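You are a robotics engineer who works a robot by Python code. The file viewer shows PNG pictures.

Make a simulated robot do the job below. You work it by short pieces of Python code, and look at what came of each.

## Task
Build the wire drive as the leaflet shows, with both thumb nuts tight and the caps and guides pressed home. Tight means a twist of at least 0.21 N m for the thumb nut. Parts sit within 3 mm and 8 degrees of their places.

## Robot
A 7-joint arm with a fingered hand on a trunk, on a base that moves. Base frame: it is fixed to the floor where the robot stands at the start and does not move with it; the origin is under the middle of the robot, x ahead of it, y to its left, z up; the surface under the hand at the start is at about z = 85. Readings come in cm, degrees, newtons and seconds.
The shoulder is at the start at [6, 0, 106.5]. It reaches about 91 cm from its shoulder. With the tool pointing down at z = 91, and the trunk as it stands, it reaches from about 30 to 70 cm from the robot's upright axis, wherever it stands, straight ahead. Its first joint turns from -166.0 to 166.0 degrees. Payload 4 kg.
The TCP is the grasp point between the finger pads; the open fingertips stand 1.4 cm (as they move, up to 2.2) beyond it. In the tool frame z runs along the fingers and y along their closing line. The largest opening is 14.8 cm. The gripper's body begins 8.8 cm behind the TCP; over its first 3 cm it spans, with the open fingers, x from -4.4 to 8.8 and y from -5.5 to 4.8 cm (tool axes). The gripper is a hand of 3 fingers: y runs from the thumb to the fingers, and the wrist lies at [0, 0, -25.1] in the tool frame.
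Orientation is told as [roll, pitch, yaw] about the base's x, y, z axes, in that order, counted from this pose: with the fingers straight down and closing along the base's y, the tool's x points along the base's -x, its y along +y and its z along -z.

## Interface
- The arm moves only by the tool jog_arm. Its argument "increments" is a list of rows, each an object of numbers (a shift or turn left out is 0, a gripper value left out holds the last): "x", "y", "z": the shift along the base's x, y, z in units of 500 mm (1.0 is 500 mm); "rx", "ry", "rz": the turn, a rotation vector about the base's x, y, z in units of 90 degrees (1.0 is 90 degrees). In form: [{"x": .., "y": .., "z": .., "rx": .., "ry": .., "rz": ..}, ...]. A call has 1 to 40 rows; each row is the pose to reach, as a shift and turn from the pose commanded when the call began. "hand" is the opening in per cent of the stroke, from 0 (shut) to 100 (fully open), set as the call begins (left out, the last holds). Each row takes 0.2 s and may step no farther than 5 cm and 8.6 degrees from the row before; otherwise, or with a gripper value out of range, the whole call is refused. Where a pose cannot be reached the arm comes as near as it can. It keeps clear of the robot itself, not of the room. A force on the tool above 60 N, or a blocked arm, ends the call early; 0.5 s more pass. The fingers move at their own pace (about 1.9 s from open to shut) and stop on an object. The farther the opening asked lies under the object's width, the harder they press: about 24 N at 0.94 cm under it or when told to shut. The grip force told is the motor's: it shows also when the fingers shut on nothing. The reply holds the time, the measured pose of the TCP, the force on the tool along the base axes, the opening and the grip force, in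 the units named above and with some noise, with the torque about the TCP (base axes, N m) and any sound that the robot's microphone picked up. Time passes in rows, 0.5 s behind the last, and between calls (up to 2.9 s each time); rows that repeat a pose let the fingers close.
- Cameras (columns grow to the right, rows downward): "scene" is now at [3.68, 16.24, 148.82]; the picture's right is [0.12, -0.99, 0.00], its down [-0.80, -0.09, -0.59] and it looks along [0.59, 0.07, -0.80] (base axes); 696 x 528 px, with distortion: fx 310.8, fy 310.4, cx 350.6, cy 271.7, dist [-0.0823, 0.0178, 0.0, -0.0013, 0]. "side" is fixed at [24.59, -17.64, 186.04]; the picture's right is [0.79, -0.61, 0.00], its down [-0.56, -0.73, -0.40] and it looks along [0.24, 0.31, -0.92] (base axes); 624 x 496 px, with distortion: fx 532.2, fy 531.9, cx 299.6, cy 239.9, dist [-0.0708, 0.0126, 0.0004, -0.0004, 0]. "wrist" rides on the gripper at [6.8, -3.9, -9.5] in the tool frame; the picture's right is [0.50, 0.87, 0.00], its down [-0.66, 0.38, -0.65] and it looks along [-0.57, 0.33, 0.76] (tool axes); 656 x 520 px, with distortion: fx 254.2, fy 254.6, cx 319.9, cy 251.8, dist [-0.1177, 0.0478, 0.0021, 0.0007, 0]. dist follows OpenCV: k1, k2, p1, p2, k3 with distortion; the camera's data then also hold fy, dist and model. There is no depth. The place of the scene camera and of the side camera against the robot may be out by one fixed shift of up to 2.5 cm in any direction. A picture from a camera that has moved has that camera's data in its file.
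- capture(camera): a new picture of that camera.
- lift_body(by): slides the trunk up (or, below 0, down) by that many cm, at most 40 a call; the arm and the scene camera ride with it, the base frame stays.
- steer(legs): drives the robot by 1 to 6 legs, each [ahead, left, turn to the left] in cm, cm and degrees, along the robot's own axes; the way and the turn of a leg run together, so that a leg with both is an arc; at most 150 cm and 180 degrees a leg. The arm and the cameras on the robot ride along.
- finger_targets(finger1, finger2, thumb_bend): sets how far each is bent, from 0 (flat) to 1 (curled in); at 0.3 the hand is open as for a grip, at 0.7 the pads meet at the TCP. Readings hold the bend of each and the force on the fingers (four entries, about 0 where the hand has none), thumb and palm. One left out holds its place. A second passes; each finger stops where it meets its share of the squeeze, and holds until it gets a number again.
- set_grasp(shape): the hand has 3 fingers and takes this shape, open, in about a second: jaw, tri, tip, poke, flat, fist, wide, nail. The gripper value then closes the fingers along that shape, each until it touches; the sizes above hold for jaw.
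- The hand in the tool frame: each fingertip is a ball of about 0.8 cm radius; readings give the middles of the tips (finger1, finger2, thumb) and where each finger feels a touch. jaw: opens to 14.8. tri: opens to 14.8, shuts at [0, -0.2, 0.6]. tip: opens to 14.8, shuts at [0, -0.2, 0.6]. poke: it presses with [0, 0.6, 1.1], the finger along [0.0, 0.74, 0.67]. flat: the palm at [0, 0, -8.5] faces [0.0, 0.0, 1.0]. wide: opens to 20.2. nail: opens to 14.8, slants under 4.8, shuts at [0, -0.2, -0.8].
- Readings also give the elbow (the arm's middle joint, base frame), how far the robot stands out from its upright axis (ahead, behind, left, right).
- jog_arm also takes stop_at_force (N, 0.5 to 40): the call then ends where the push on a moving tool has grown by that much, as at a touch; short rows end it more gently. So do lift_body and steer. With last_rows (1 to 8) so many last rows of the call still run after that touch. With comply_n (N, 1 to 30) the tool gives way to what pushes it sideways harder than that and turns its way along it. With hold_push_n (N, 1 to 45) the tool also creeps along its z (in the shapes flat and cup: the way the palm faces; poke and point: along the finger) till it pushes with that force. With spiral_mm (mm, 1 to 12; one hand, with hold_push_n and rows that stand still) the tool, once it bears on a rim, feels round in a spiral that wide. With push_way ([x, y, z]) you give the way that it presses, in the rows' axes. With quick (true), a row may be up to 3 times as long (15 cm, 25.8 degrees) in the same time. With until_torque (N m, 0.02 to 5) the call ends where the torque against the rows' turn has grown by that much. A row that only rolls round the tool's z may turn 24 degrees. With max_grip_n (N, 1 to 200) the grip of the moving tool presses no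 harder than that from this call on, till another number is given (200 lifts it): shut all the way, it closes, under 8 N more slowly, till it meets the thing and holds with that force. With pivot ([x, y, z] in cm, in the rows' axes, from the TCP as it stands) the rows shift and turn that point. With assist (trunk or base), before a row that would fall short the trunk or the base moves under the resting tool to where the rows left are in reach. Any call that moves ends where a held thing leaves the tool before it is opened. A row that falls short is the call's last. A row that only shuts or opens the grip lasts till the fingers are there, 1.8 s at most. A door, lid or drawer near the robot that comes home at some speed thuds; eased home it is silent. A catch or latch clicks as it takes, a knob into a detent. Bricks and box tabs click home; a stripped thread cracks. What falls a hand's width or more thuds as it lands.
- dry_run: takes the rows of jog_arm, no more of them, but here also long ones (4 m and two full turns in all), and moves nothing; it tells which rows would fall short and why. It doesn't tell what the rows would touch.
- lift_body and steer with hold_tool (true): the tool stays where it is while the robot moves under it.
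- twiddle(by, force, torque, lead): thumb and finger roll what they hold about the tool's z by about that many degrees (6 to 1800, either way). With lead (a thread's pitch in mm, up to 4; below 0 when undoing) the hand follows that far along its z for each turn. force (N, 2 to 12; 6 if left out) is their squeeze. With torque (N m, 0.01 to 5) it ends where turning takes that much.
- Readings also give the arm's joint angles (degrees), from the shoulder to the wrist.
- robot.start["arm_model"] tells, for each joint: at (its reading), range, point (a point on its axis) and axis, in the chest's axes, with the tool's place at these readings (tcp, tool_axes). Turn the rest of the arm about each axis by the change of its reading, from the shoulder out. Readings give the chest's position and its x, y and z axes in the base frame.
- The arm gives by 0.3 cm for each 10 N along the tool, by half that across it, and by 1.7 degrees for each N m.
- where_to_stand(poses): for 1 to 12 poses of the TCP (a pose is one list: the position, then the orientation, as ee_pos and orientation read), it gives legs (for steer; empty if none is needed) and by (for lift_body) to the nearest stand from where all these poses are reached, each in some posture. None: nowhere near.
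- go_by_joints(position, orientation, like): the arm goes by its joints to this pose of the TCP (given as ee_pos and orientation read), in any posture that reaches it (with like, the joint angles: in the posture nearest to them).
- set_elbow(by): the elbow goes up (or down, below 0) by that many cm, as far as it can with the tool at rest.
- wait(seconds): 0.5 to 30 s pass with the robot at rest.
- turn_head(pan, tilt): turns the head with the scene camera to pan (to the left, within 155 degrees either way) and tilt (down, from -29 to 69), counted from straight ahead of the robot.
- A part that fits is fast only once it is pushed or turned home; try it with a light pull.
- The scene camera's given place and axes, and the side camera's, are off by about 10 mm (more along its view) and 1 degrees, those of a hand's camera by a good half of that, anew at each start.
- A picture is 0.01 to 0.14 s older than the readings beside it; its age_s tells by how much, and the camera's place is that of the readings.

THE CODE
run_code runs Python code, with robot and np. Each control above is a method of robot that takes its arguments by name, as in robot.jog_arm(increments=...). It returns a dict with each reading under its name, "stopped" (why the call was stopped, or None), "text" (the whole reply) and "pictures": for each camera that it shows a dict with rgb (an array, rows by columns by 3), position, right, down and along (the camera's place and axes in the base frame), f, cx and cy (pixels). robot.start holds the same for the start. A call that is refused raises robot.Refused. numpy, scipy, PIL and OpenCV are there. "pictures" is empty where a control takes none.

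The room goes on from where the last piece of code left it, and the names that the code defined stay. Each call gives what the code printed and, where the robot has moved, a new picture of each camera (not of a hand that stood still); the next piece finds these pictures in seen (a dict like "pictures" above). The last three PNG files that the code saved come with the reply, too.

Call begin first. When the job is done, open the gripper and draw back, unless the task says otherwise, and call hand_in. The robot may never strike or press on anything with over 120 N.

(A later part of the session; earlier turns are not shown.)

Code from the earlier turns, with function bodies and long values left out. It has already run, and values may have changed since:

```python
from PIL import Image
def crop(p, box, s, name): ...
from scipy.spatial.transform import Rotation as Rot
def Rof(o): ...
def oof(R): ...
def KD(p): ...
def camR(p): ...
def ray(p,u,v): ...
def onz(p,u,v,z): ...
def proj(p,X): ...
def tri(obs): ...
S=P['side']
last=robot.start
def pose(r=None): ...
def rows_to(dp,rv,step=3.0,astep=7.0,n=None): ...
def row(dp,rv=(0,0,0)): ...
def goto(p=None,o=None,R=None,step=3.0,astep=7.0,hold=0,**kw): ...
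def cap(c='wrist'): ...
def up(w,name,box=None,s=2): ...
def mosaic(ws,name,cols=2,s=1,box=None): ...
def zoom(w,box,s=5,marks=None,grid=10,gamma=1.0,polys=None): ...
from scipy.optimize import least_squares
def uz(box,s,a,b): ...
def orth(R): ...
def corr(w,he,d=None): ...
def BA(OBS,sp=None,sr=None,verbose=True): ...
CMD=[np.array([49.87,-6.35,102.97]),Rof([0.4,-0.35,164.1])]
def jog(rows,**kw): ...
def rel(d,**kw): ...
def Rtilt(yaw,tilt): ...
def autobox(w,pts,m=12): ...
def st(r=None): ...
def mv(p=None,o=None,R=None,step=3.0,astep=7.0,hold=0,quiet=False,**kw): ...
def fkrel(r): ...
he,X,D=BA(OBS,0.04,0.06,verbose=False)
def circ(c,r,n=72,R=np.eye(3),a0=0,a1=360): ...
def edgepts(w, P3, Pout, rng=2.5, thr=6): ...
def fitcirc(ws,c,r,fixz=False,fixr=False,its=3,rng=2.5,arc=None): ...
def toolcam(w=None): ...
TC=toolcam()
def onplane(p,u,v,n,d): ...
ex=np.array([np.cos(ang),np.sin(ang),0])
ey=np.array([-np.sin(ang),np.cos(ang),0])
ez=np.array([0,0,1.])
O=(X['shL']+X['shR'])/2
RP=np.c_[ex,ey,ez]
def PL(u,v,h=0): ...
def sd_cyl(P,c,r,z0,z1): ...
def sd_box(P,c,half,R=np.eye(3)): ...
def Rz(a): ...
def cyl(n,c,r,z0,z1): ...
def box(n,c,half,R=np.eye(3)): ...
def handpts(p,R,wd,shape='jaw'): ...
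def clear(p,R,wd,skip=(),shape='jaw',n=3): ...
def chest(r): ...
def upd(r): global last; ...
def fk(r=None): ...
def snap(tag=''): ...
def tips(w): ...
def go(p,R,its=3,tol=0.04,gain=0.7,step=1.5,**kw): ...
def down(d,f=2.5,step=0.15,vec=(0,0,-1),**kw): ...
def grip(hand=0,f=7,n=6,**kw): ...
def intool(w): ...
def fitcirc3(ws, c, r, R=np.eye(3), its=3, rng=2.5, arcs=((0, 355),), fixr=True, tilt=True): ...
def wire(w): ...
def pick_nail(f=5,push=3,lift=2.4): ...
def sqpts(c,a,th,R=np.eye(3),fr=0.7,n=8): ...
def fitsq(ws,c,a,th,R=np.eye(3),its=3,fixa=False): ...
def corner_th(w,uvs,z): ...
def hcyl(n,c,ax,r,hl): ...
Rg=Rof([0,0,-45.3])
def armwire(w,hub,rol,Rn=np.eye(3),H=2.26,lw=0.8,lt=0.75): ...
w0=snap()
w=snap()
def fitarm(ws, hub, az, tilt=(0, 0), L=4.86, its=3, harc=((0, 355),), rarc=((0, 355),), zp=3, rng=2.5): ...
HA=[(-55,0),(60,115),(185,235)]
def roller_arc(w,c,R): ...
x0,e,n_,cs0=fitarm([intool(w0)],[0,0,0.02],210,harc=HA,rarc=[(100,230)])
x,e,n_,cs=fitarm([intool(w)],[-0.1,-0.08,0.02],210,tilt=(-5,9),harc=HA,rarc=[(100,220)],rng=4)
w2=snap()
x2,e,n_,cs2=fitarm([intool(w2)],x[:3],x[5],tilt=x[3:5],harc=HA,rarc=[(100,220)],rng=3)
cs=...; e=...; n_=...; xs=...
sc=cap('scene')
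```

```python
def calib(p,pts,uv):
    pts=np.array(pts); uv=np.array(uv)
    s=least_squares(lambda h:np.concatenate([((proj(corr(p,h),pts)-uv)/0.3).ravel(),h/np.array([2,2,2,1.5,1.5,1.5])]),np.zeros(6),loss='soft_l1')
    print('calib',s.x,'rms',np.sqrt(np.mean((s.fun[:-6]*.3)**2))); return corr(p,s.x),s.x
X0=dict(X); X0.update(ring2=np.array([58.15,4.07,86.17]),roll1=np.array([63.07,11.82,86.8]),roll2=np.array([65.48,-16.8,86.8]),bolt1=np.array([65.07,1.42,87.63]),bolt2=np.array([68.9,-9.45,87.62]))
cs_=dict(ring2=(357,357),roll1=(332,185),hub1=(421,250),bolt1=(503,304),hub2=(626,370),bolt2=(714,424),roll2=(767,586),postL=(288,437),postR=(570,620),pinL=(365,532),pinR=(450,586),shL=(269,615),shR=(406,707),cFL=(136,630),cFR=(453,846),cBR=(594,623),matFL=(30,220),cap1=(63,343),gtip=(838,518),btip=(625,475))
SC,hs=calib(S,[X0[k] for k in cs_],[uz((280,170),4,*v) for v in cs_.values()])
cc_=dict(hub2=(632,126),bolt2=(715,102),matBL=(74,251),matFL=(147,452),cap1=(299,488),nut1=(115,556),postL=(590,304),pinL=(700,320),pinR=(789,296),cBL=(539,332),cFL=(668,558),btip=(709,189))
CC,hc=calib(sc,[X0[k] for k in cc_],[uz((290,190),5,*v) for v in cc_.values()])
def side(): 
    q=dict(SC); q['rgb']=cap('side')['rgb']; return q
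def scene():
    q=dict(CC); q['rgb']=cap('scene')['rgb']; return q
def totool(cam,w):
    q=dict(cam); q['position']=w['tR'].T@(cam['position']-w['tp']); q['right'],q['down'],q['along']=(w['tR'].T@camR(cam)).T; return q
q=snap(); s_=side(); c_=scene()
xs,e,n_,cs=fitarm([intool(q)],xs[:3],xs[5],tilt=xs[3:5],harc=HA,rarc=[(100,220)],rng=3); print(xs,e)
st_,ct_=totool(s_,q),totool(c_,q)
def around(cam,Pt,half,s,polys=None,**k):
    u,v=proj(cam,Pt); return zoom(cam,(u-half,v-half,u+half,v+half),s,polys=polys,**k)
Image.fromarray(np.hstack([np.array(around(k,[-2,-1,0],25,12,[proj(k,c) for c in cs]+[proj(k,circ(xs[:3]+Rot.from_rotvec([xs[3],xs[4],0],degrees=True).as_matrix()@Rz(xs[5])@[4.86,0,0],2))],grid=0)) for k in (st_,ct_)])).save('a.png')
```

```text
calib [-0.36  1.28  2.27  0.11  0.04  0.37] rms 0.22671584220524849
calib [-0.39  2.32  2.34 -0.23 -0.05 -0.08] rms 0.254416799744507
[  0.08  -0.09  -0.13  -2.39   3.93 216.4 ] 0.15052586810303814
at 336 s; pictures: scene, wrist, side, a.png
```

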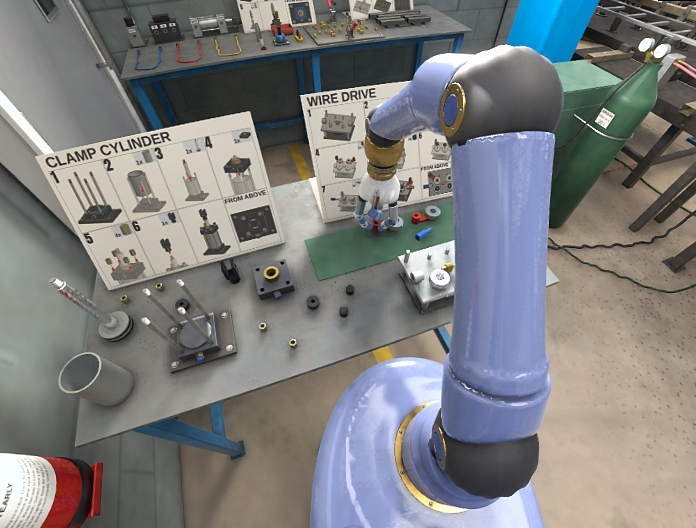

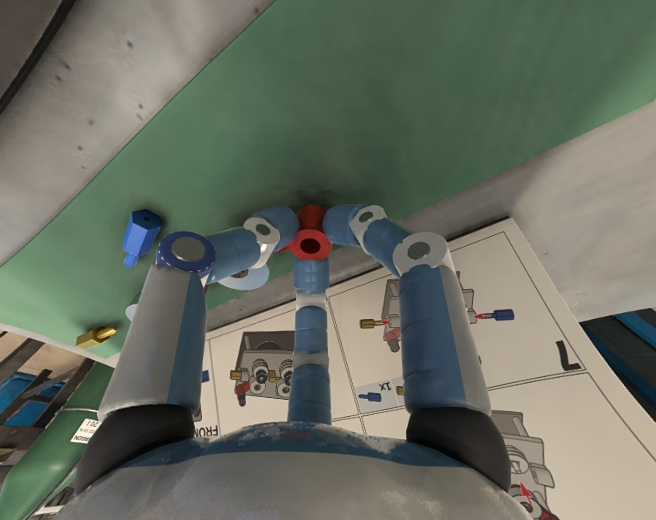

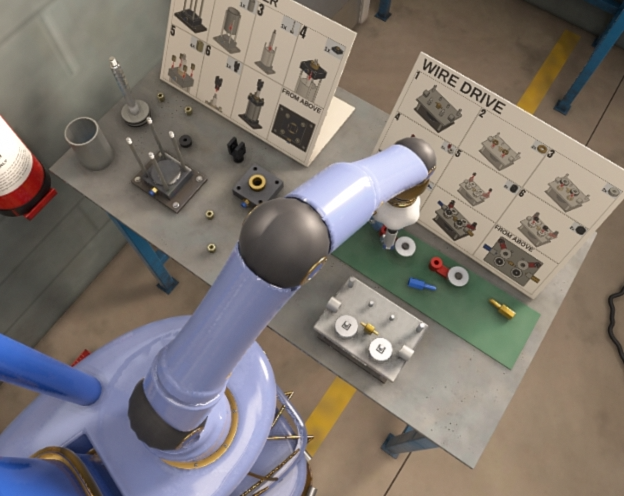

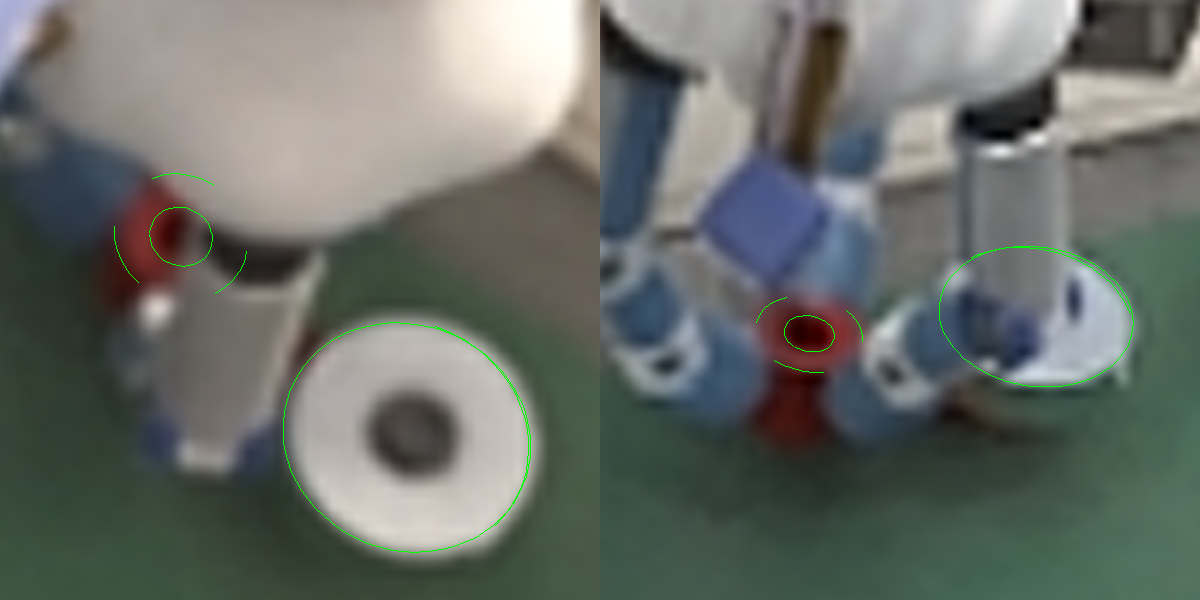

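```python
def armpose(xs,post,a_deg,h):
    Rt=Rot.from_rotvec([xs[3],xs[4],0],degrees=True).as_matrix(); Ra=Rt@Rz(xs[5])
    Dv=RP@np.array([np.cos(np.radians(a_deg)),np.sin(np.radians(a_deg)),0]); dn=np.array([0,0,-1.])
    Rtool=np.c_[Dv,np.cross(dn,Dv),dn]@Ra.T
    hb=xs[:3]+Rt@[0,0,2.26]
    return post+[0,0,h]-Rtool@hb, Rtool
xa=np.array([0.07,-0.09,-0.11,-2.6,3.8,215.7])
pL=PL(7.27,7.21)
p,R=armpose(xa,pL,229.5,4.0); print(p,oof(R),clear(*armpose(xa,pL,229.5,0),2.6,['postL','plate']))
rel([0,0,11.5],step=0.8)
mv([*p[:2],100.7],R=R,step=1.0,astep=3)
go(p,R,step=0.6,its=2)
def measarm(xs,n=3,rarc=[(100,220)]):
    out=[]
    for i in range(n):
        q=snap(); x_,e,n_,cs=fitarm([intool(q)],xs[:3],xs[5],tilt=xs[3:5],harc=HA,rarc=rarc,rng=3); out.append(x_); print(x_,round(e,2),n_,last['grip_force'])
    return np.mean(out,0),q,cs
xs,q,cs=measarm(xa)
s_=side(); c_=scene(); st_,ct_=totool(s_,q),totool(c_,q)
zoom(q,(170,150,400,330),5,polys=wire(q)+[proj(TC,c) for c in cs]).save('a.png')
rollc=lambda xs:circ(xs[:3]+Rot.from_rotvec([xs[3],xs[4],0],degrees=True).as_matrix()@Rz(xs[5])@[4.86,0,0],2,R=Rot.from_rotvec([xs[3],xs[4],0],degrees=True).as_matrix())
Image.fromarray(np.hstack([np.array(around(k,[-2,-1,2],30,10,[proj(k,c) for c in cs]+[proj(k,rollc(xs))]+wire(kk),grid=0)) for k,kk in ((st_,s_),(ct_,c_))])).save('b.png')
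```

```text
[50.39  1.15 97.27] [ -2.6   -3.8  -78.06] [(0.37, 'bossL'), (2.2, 'pinL'), (2.62, 'roll1')]
t 339.1 pos [63.9, 6.17, 100.73] ori [0.3, 0.0, -45.4] F [-0.4, -0.5, -2.5] T [0.08, 0.02, -0.02] w 1.72 gf 16.1 q7 -35.0 elb 134.05 stop None ['touch: [[0.9, 0.63, 0.58], [-0.98, 0.54, 0.62], [0.1, -1.07, 0.5]]']
t 342.6 pos [50.24, 1.08, 100.52] ori [-2.8, -3.6, -78.1] F [0.4, 0.2, -1.0] T [0.06, -0.02, -0.02] w 1.75 gf 15.9 q7 -5.0 elb 138.6 stop None ['touch: [[0.89, 0.6, 0.54], [-0.98, 0.45, 0.62], [0.03, -1.13, 0.49]]']
go: 2 at [50.46  1.11 97.19] err [ 0.07 -0.05 -0.08] ori [ -2.99  -3.84 -77.99] F [-0.26, -0.05, -1.18] w 1.74 q7 -4.1 None
[  0.07  -0.06  -0.1   -2.17   4.7  217.19] 0.11 78 15.8
[  0.06  -0.05  -0.09  -2.25   4.69 217.39] 0.14 80 15.9
[  0.04  -0.05  -0.1   -2.9    4.93 213.64] 0.11 74 16.1
at 348 s; pictures: scene, wrist, side, a.png, b.png
```

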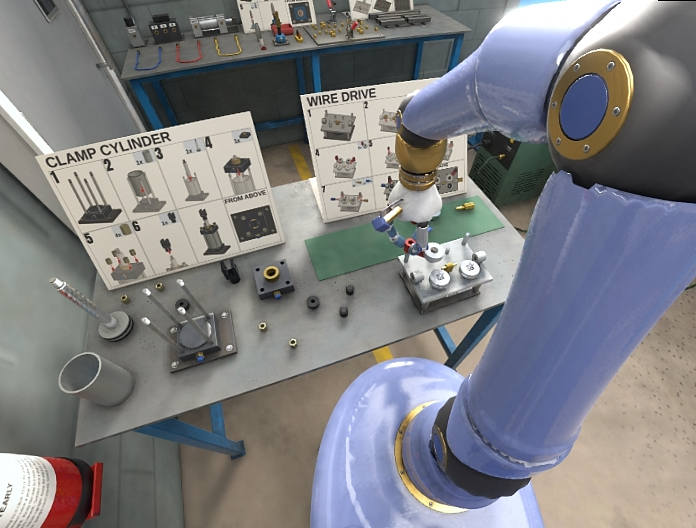

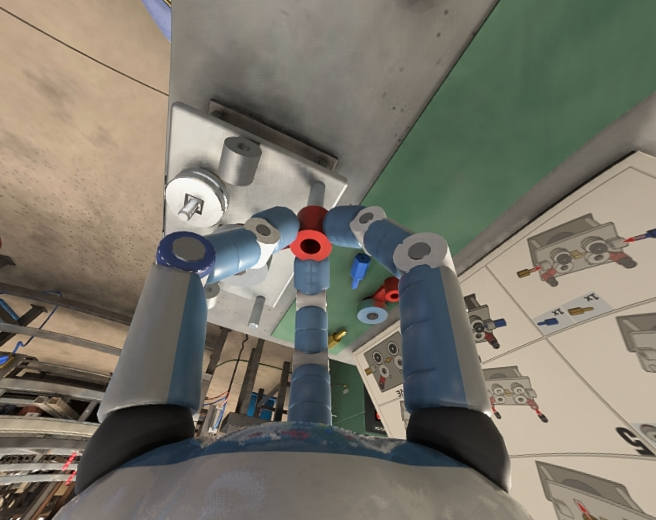

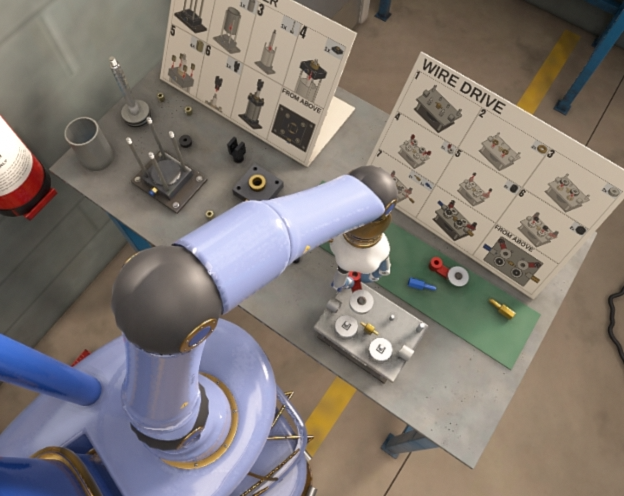

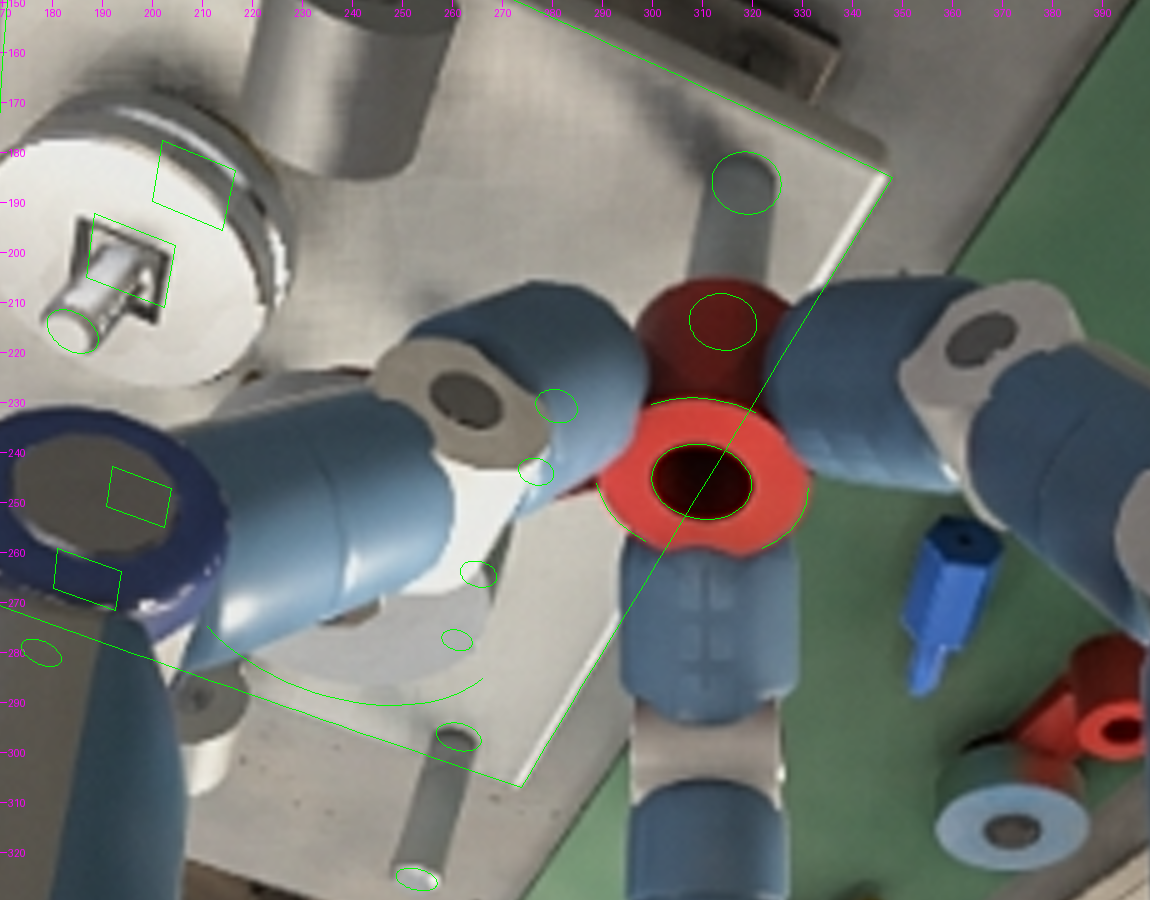

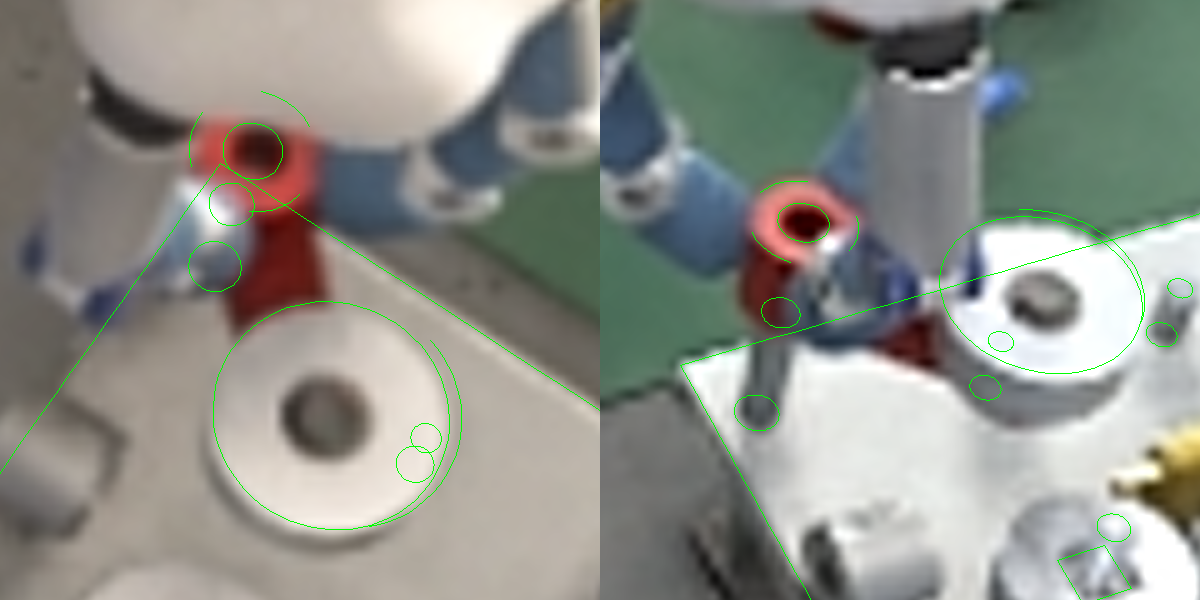

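```python
def blob(cam,uv,rad,dark=True):
    g=cam['rgb'].astype(float).mean(2); u,v=uv
    for it in range(6):
        yy,xx=np.mgrid[int(v)-12:int(v)+13,int(u)-12:int(u)+13]; d=np.hypot(xx-u,yy-v); G=g[yy,xx]
        bg=np.percentile(G[(d>rad)&(d<rad+1.5)],60); wt=np.clip((bg-G) if dark else (G-bg),0,None); wt=np.minimum(wt,np.percentile(wt[d<rad*.6],30))*np.clip(rad+0.5-d,0,1)
        u,v=(wt*xx).sum()/wt.sum(),(wt*yy).sum()/wt.sum()
    return u,v
def armworld(xs,q):
    Rt=Rot.from_rotvec([xs[3],xs[4],0],degrees=True).as_matrix()
    return q['tp']+q['tR']@xs[:3], q['tp']+q['tR']@(xs[:3]+Rt@Rz(xs[5])@[4.86,0,0]), q['tp']+q['tR']@(xs[:3]+Rt@[0,0,2.26])
for i in range(3):
    q=snap(); s_=side(); c_=scene()
    x_,e,n_,cs=fitarm([intool(q)],[0.05,-0.06,-0.1],218,tilt=(-3.3,5.2),harc=HA,rarc=[(110,200)],rng=2.0); 
    h_,r_,hb=armworld(x_,q)
    a=blob(s_,proj(s_,r_),6.5); b=blob(c_,proj(c_,r_),4.5)
    B,er=tri([(s_,*a),(c_,*b)])
    d=RP.T@(B-h_)
    print(x_,n_,'hub',RP.T@(h_-O),'hb',RP.T@(hb-O),'roller',RP.T@(r_-O),'bolt',RP.T@(B-O),er,'az',np.degrees(np.arctan2(d[1],d[0]))%360,'L',np.linalg.norm(d))
zoom(q,(200,220,340,310),8,polys=[proj(TC,c) for c in cs],gamma=2.5).save('a.png')
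```

```text
[  0.04  -0.06  -0.1   -2.88   5.1  218.48] 74 hub [7.35 7.11 6.18] hb [7.35 7.16 3.92] roller [4.02 3.57 6.1 ] bolt [4.01 3.57 6.17] [0.072, 0.072] az 226.71349781318983 L 4.867337383387649
[  0.04  -0.06  -0.09  -2.83   5.12 218.22] 73 hub [7.35 7.11 6.17] hb [7.35 7.16 3.91] roller [4.04 3.56 6.09] bolt [4.03 3.56 6.16] [0.076, 0.076] az 226.90344094377005 L 4.8594498739356595
[  0.04  -0.06  -0.1   -2.8    5.11 218.23] 75 hub [7.35 7.11 6.17] hb [7.35 7.16 3.91] roller [4.04 3.56 6.1 ] bolt [4.03 3.56 6.16] [0.072, 0.072] az 226.94775349537036 L 4.861618859242596
at 350 s; pictures: scene, wrist, side, a.png
```

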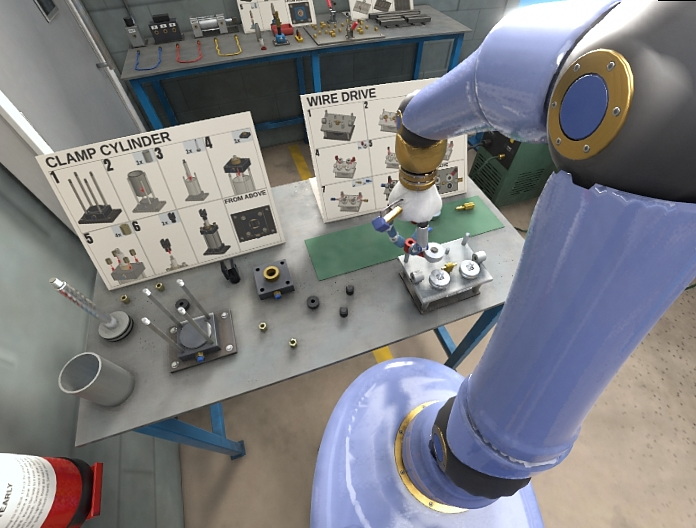

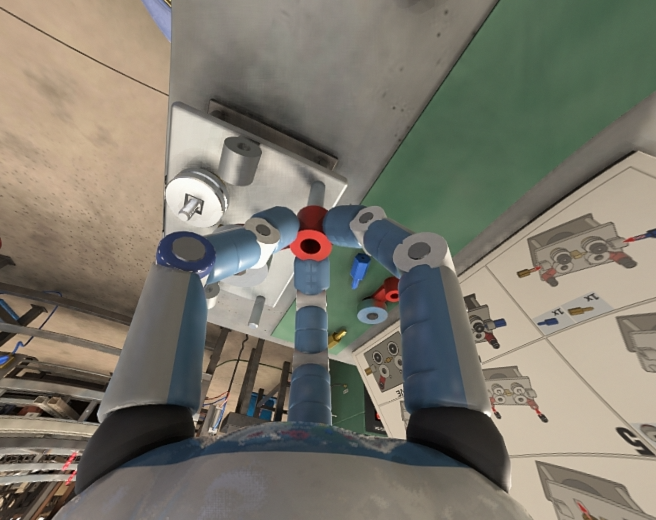

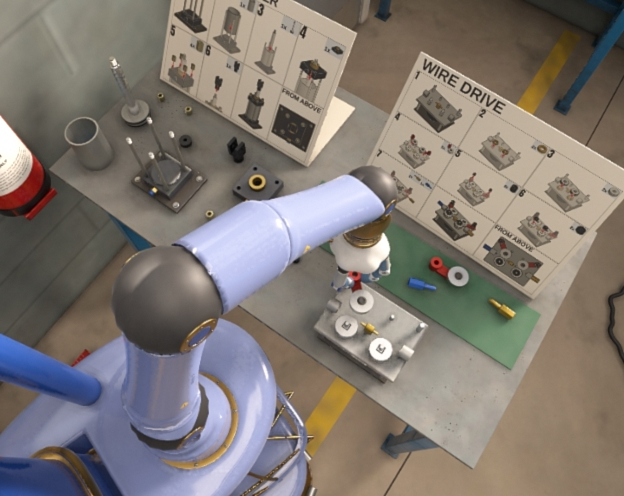

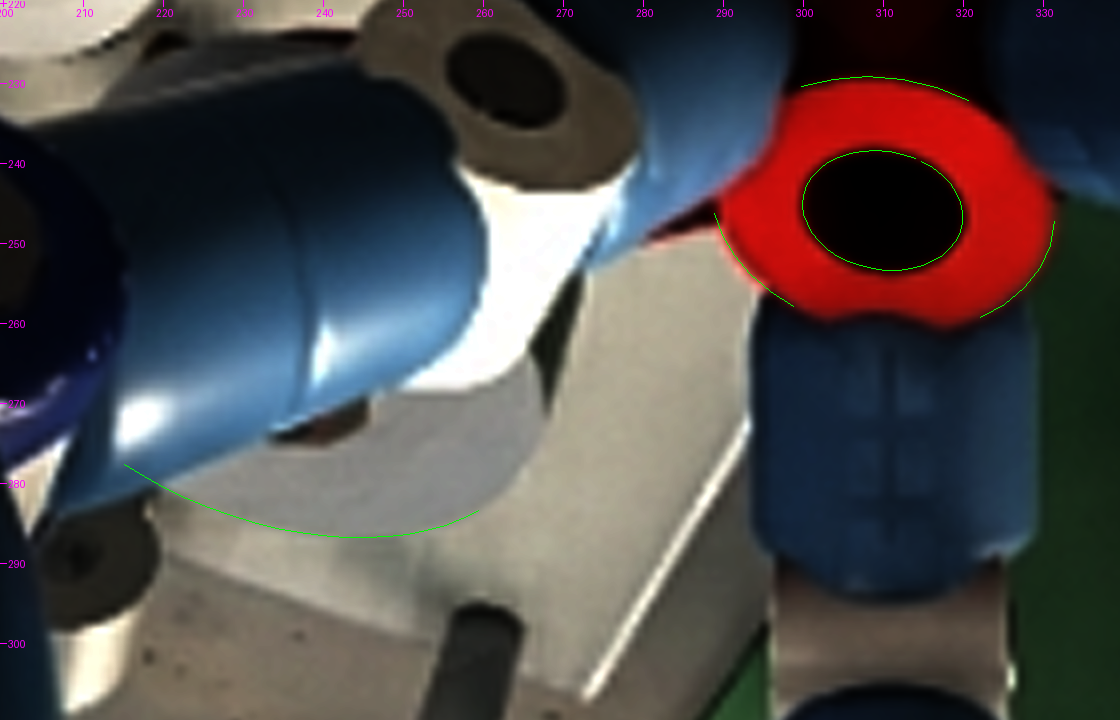

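```python
xa=np.array([0.04,-0.06,-0.1,-2.85,5.1,218.3])
p,R=armpose(xa,PL(7.24,7.19),229.5,3.8)
go(p,R,step=0.3,its=3,tol=0.04)
def checkarm(x0):
    q=snap(); s_=side(); c_=scene()
    x_,e,n_,cs=fitarm([intool(q)],x0[:3],x0[5],tilt=x0[3:5],harc=HA,rarc=[(110,200)],rng=2.0); 
    h_,r_,hb=armworld(x_,q)
    try:
        a=blob(s_,proj(s_,r_),6.5); b=blob(c_,proj(c_,r_),4.5); B,er=tri([(s_,*a),(c_,*b)])
    except Exception as ex_: B,er=r_,None
    d=RP.T@(r_-h_)
    print(x_,n_,'hub',RP.T@(h_-O),'hb',RP.T@(hb-O),'roller',RP.T@(r_-O),'bolt',RP.T@(B-O),er,'az',round(np.degrees(np.arctan2(d[1],d[0]))%360,1))
    return x_,q,cs
x_,q,cs=checkarm(xa)
zoom(q,(270,160,360,270),7,polys=wire(q)).save('a.png')
r=down(1.7,f=3,step=0.08)
x_,q,cs=checkarm(x_)
zoom(q,(170,150,400,330),4,polys=wire(q)+[proj(TC,c) for c in cs]).save('b.png')
```

```text
go: 3 at [50.32  1.18 97.07] err [-0.02  0.03 -0.02] ori [ -2.71  -5.04 -75.28] F [0.12, -0.13, -1.92] w 1.78 q7 -4.8 None
[  0.05  -0.06  -0.09  -3.12   4.93 217.8 ] 76 hub [7.24 7.23 6.03] hb [7.25 7.22 3.77] roller [4.12 3.5  6.02] bolt [4.12 3.42 6.05] [0.057, 0.057] az 230.2
down: stopped in row 5: the force on the tool changed by as much as was asked; the commanded pose now lies on the row's line, as far along as the tool got | at [50.35  1.09 96.89] ori [ -2.73  -5.08 -75.2 ] F [0.13, 0.14, -1.25] T [0.02, -0.04, 0.0] ff [14.9, 14.6, 0.0, 0.1, 15.2, 0.0] w 1.78
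t 356.1 pos [50.48, 1.23, 96.9] ori [-2.7, -5.1, -75.2] F [-0.3, 0.9, -1.8] T [0.08, -0.02, 0.01] w 1.78 gf 15.5 q7 -4.9 elb 138.46 stop stopped in row 5: the force on the tool changed by as much as was asked; the commanded pose now lies on the row's line, as far along as the tool got ['touch: [[0.92, 0.62, 0.58], [-0.97, 0.55, 0.49], [0.11, -1.14, 0.49]]', "stopped in row 5: the force on the tool changed by as much as was asked; the commanded pose now lies on the row's line, as far along as the tool got"]
[  0.04  -0.05  -0.08  -3.29   4.99 218.08] 76 hub [7.25 7.13 5.85] hb [7.27 7.13 3.59] roller [4.12 3.41 5.83] bolt [4.1  3.36 5.92] [0.07, 0.07] az 230.0
at 357 s; pictures: scene, wrist, side, a.png, b.png
```

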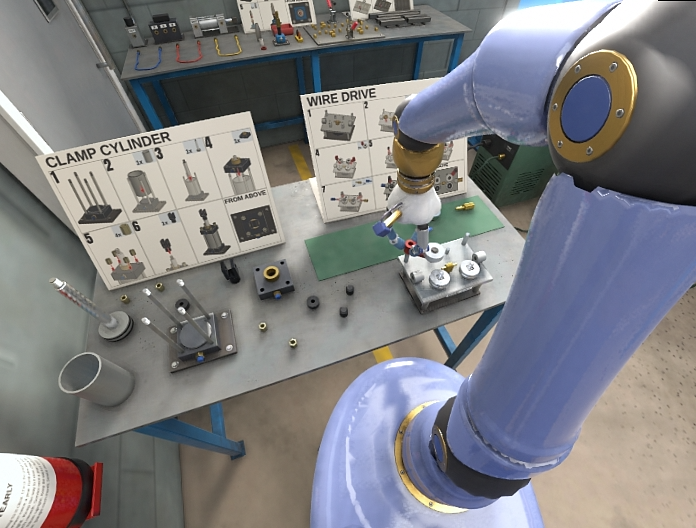

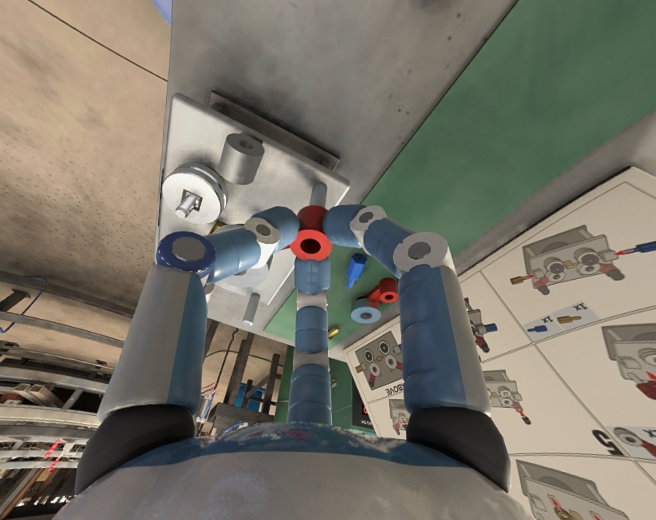

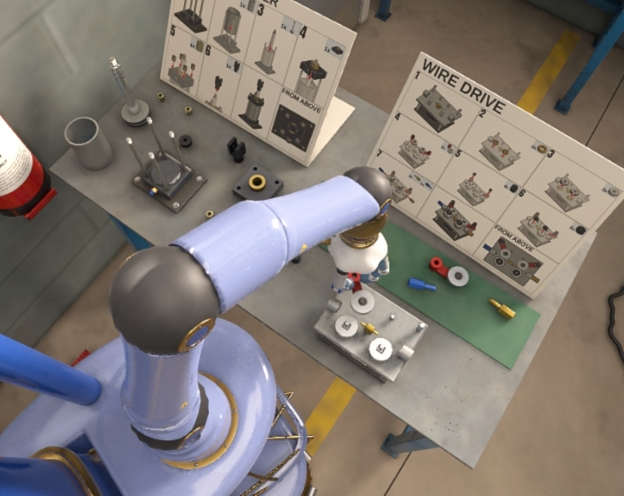

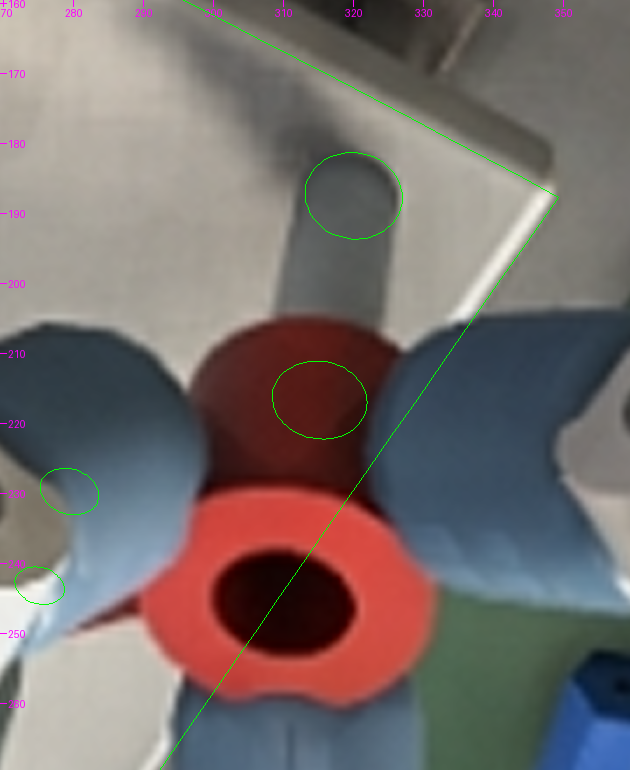

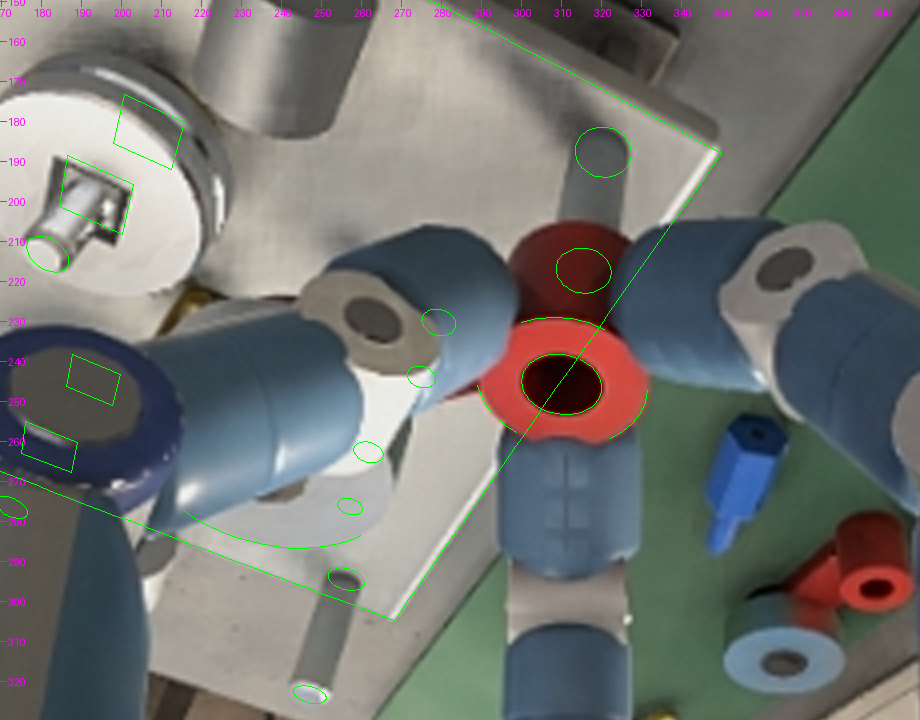

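```python
rel(0.15*ez+0.10*ey-0.03*ex,quiet=True,hold=1)
x_,q,cs=checkarm(x_)
r=down(1.5,f=4,step=0.08)
x_,q,cs=checkarm(x_)
zoom(q,(170,150,400,330),4,polys=wire(q)+[proj(TC,c) for c in cs]).save('b.png')
```

```text
[  0.04  -0.05  -0.08  -3.31   4.98 218.05] 75 hub [7.24 7.25 6.03] hb [7.27 7.24 3.77] roller [4.12 3.52 6.01] bolt [4.09 3.49 6.01] [0.051, 0.051] az 230.1
down: None | at [50.34  1.24 95.59] ori [ -2.58  -5.06 -75.26] F [-0.22, 0.2, -1.84] T [0.08, -0.04, 0.03] ff [14.4, 13.9, 0.1, 0.1, 14.8, 0.0] w 1.76
t 362.8 pos [50.24, 1.25, 95.54] ori [-2.7, -5.1, -75.1] F [-0.7, -0.1, -1.1] T [-0.02, -0.02, -0.01] w 1.76 gf 16.4 q7 -4.3 elb 138.07 stop None ['touch: [[0.85, 0.57, 0.59], [-0.88, 0.49, 0.46], [0.12, -1.15, 0.46]]']
[  0.05  -0.09  -0.07  -3.37   5.68 218.41] 76 hub [7.24 7.27 4.54] hb [7.27 7.3  2.28] roller [4.09 3.57 4.46] bolt [4.01 3.56 4.51] [0.059, 0.059] az 229.6
at 364 s; pictures: scene, wrist, side, b.png
```

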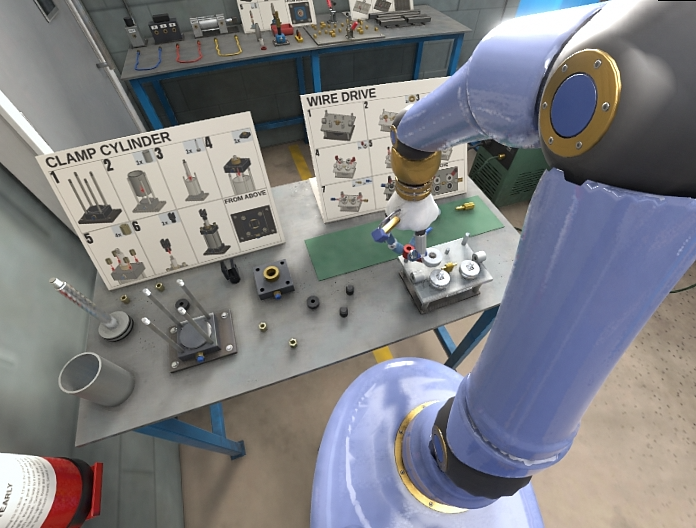

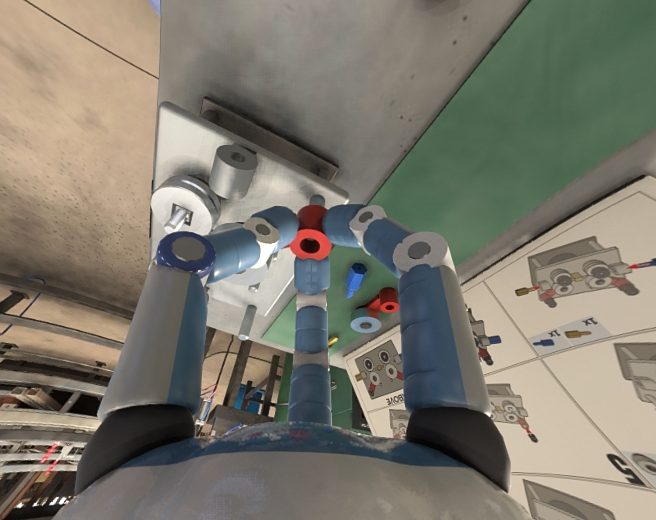

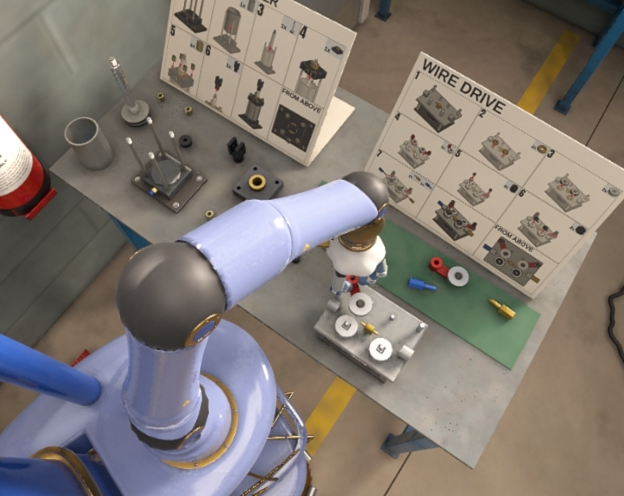

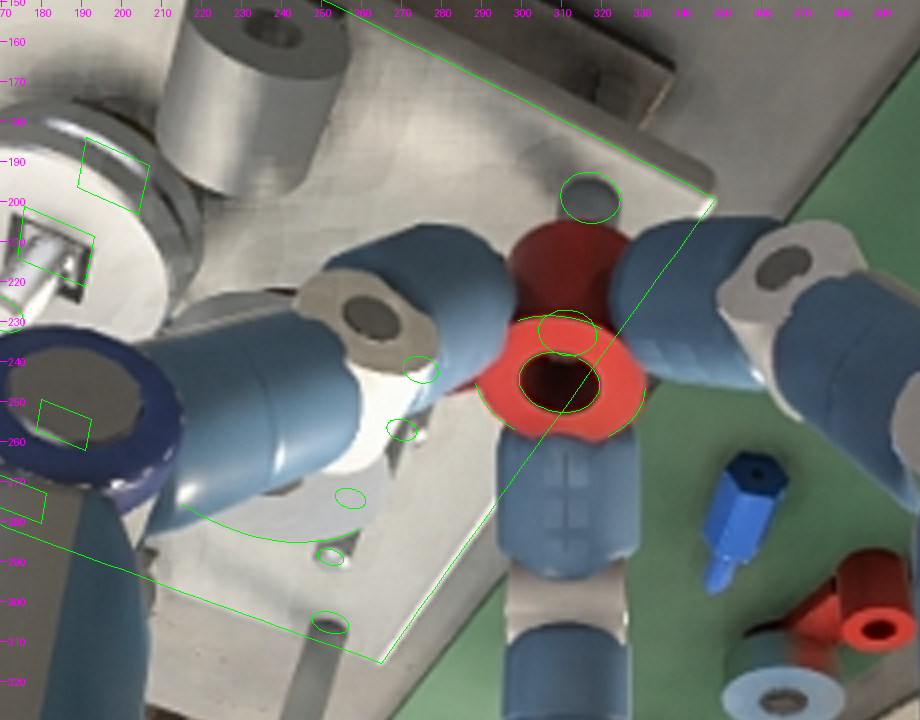

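```python
def rot_about(P0,rv,**kw):
    Rr=Rot.from_rotvec(rv,degrees=True).as_matrix(); p,_=fk()
    return mv(CMD[0]+(Rr@(p-P0)+P0-p),R=Rr@CMD[1],**kw)
rot_about(PL(7.27,7.2),[0,0,0.8],quiet=True,hold=1)
r=down(2.6,f=4.5,step=0.1)
x_,q,cs=checkarm(x_)
zoom(q,(170,150,400,330),4,polys=wire(q)+[proj(TC,c) for c in cs]).save('b.png')
s_=side(); around(s_,PL(4,4,2),35,10,grid=0).save('a.png')
```

```text
down: stopped in row 24: the force on the tool changed by as much as was asked; the commanded pose now lies on the row's line, as far along as the tool got | at [50.32  1.24 93.55] ori [ -2.6   -5.   -74.65] F [-0.09, 0.13, -0.46] T [0.03, -0.01, 0.05] ff [14.6, 14.9, 0.0, 0.0, 15.4, 0.1] w 1.8
t 370.0 pos [50.34, 1.27, 93.57] ori [-2.6, -5.0, -74.6] F [0.3, 0.8, -1.4] T [0.03, 0.01, -0.01] w 1.8 gf 16.1 q7 -4.3 elb 137.55 stop stopped in row 24: the force on the tool changed by as much as was asked; the commanded pose now lies on the row's line, as far along as the tool got ['touch: [[1.02, 0.5, 0.67], [-0.89, 0.48, 0.55], [-0.05, -1.09, 0.48]]', "stopped in row 24: the force on the tool changed by as much as was asked; the commanded pose now lies on the row's line, as far along as the tool got"]
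[ -0.01  -0.02   0.02  -3.34   4.51 219.5 ] 66 hub [7.29 7.22 2.4 ] hb [7.31 7.2  0.15] roller [4.1  3.55 2.4 ] bolt [4.01 3.58 2.5 ] [0.059, 0.059] az 229.1
at 371 s; pictures: scene, wrist, side, b.png, a.png
```

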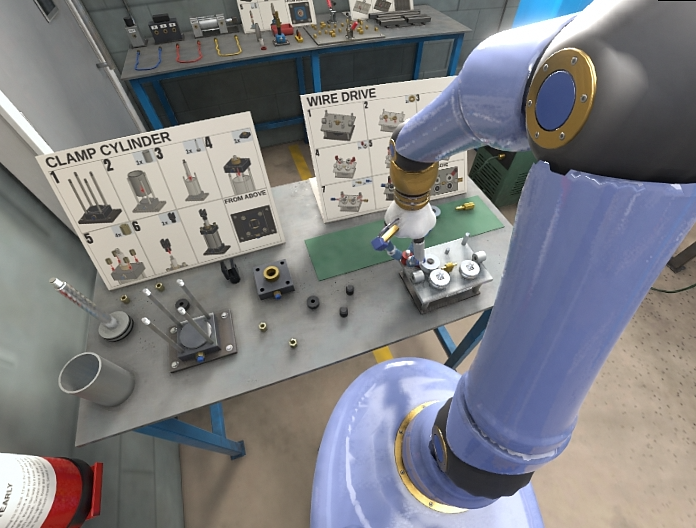

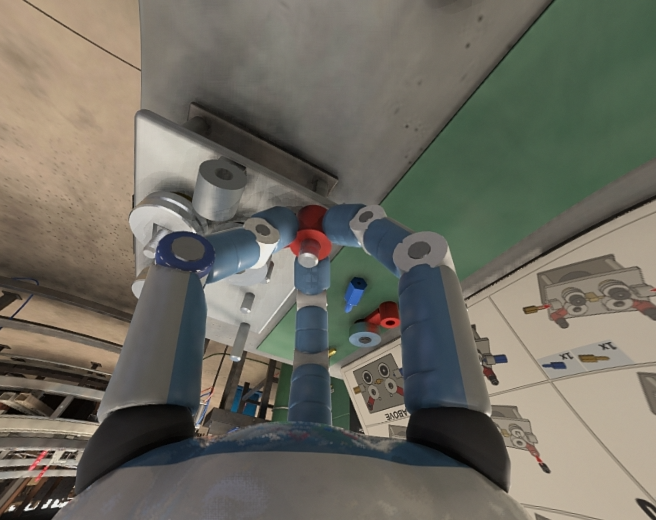

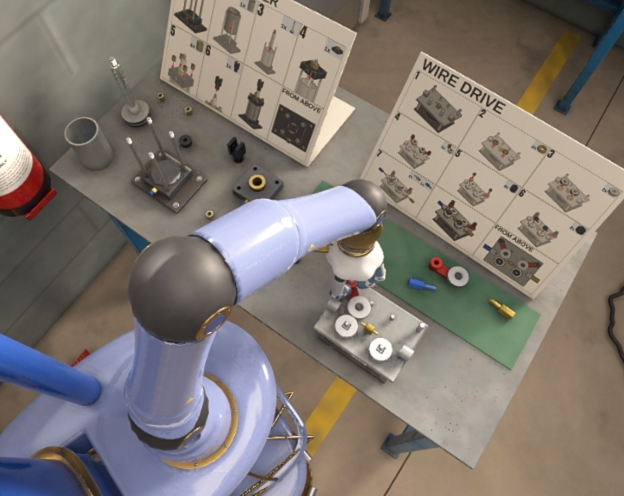

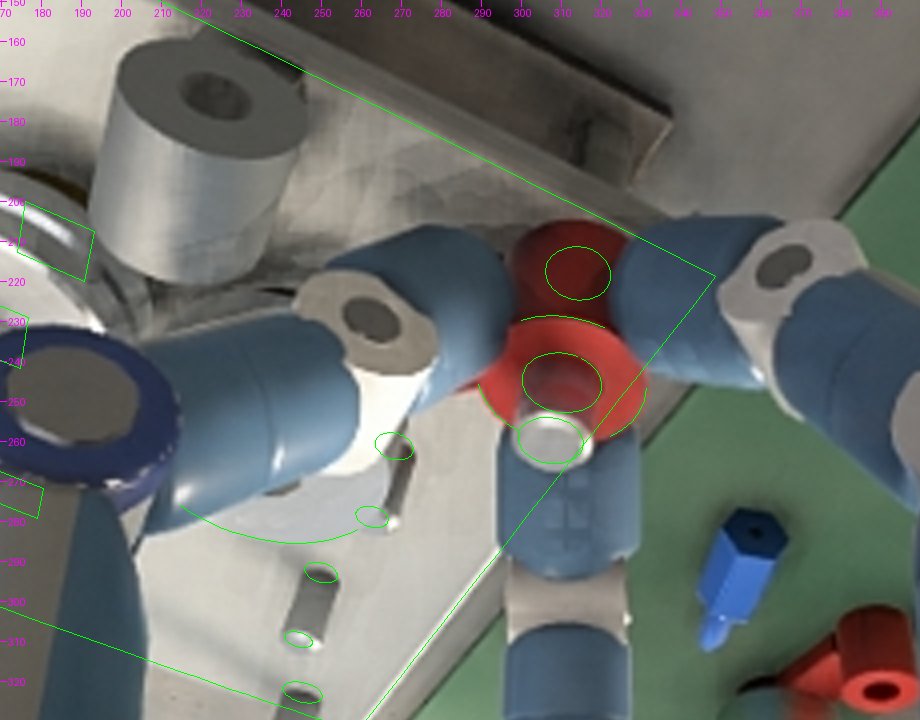

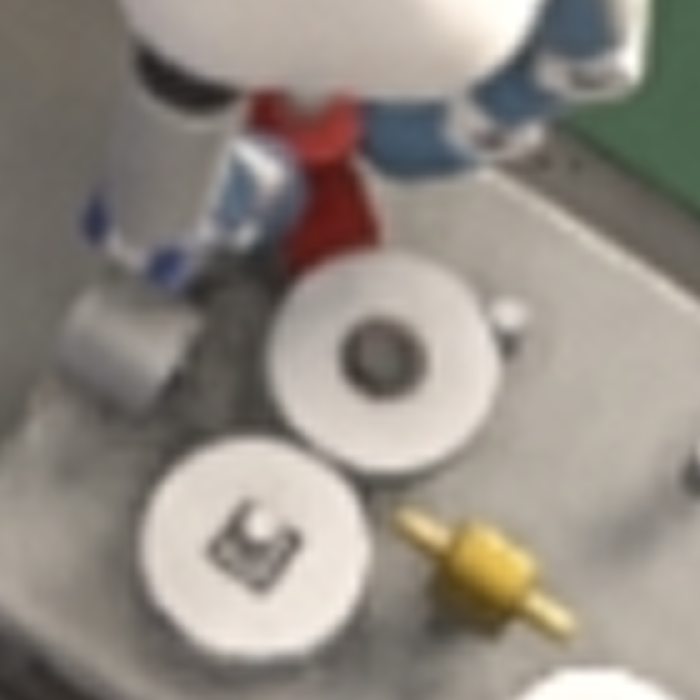

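```python
r=grip(19,16,n=3)
rel([0,0,7.5],step=0.8)
w=snap()
print(RP.T@(fitcirc([w],PL(4.05,3.55,2.3),2,fixr=True)[0]-O))
zoom(w,(170,130,400,300),4,polys=wire(w)+[proj(w,circ(PL(4.05,3.55,2.32),2)),proj(w,circ(PL(7.27,7.2,2.32),1.1))]).save('a.png')
cyl('hub1',PL(7.27,7.2),1.1,91,93.5); cyl('bolt1',PL(4.05,3.55),2,91,93.55)
Rg=Rof([0,0,-43.5])
print(clear([*X['hub2'][:2],87.6],Rg,3.2,['hub2']))
mv([*X['hub2'][:2],100],R=Rg,hand=22)
go([*X['hub2'][:2],90.5],Rg,step=1.0,its=2)
w=snap(); c,_,e=fitcirc([w],X['hub2'],1.1,fixz=True,fixr=True); print(c,e,fitcirc([w],X['bolt2'],2,fixz=True,fixr=True))
zoom(w,(200,150,400,300),4,polys=armwire(w,X['hub2'],X['bolt2'])).save('b.png')
```

```text
t 372.4 pos [50.28, 1.16, 93.57] ori [-2.7, -5.1, -74.8] F [0.7, 0.0, -0.4] T [0.02, 0.03, 0.04] w 2.96 gf 0.0 q7 -4.3 elb 137.88 stop None ['mean force: [0.02, 0.37, 0.21]']
ff [0.0, 0.1, 0.0, 0.0, 0.0, 0.0] tips [[1.93, 1.09, 0.49], [-1.89, 1.1, 0.51], [-0.05, -2.06, 0.49]] bend [0.63, 0.63, 0.62]
t 374.9 pos [50.29, 1.15, 101.07] ori [-2.6, -5.2, -74.7] F [-0.7, -0.2, -1.3] T [0.0, 0.02, -0.01] w 2.96 gf 0.1 q7 -6.3 elb 138.39 stop None []
[4.06 3.6  2.48]
[(0.23, 'blue'), (1.38, 'bolt2'), (3.95, 'leaflet')]
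t 377.2 pos [67.43, -4.94, 99.67] ori [0.0, 0.1, -43.3] F [-0.1, 2.0, 0.2] T [-0.01, 0.03, 0.01] w 3.1 gf 0.1 q7 -50.0 elb 131.53 stop None []
go: 2 at [67.52 -4.83 90.47] err [ 0.01 -0.03 -0.03] ori [ -0.26   0.13 -43.41] F [-0.17, -0.11, -0.11] w 3.1 q7 -49.3 None
[67.58 -4.81 87.56] 0.10427542433849346 (array([69.  , -9.49, 87.56]), 2, 0.10443717493351622)
at 383 s; pictures: scene, wrist, side, a.png, b.png
```

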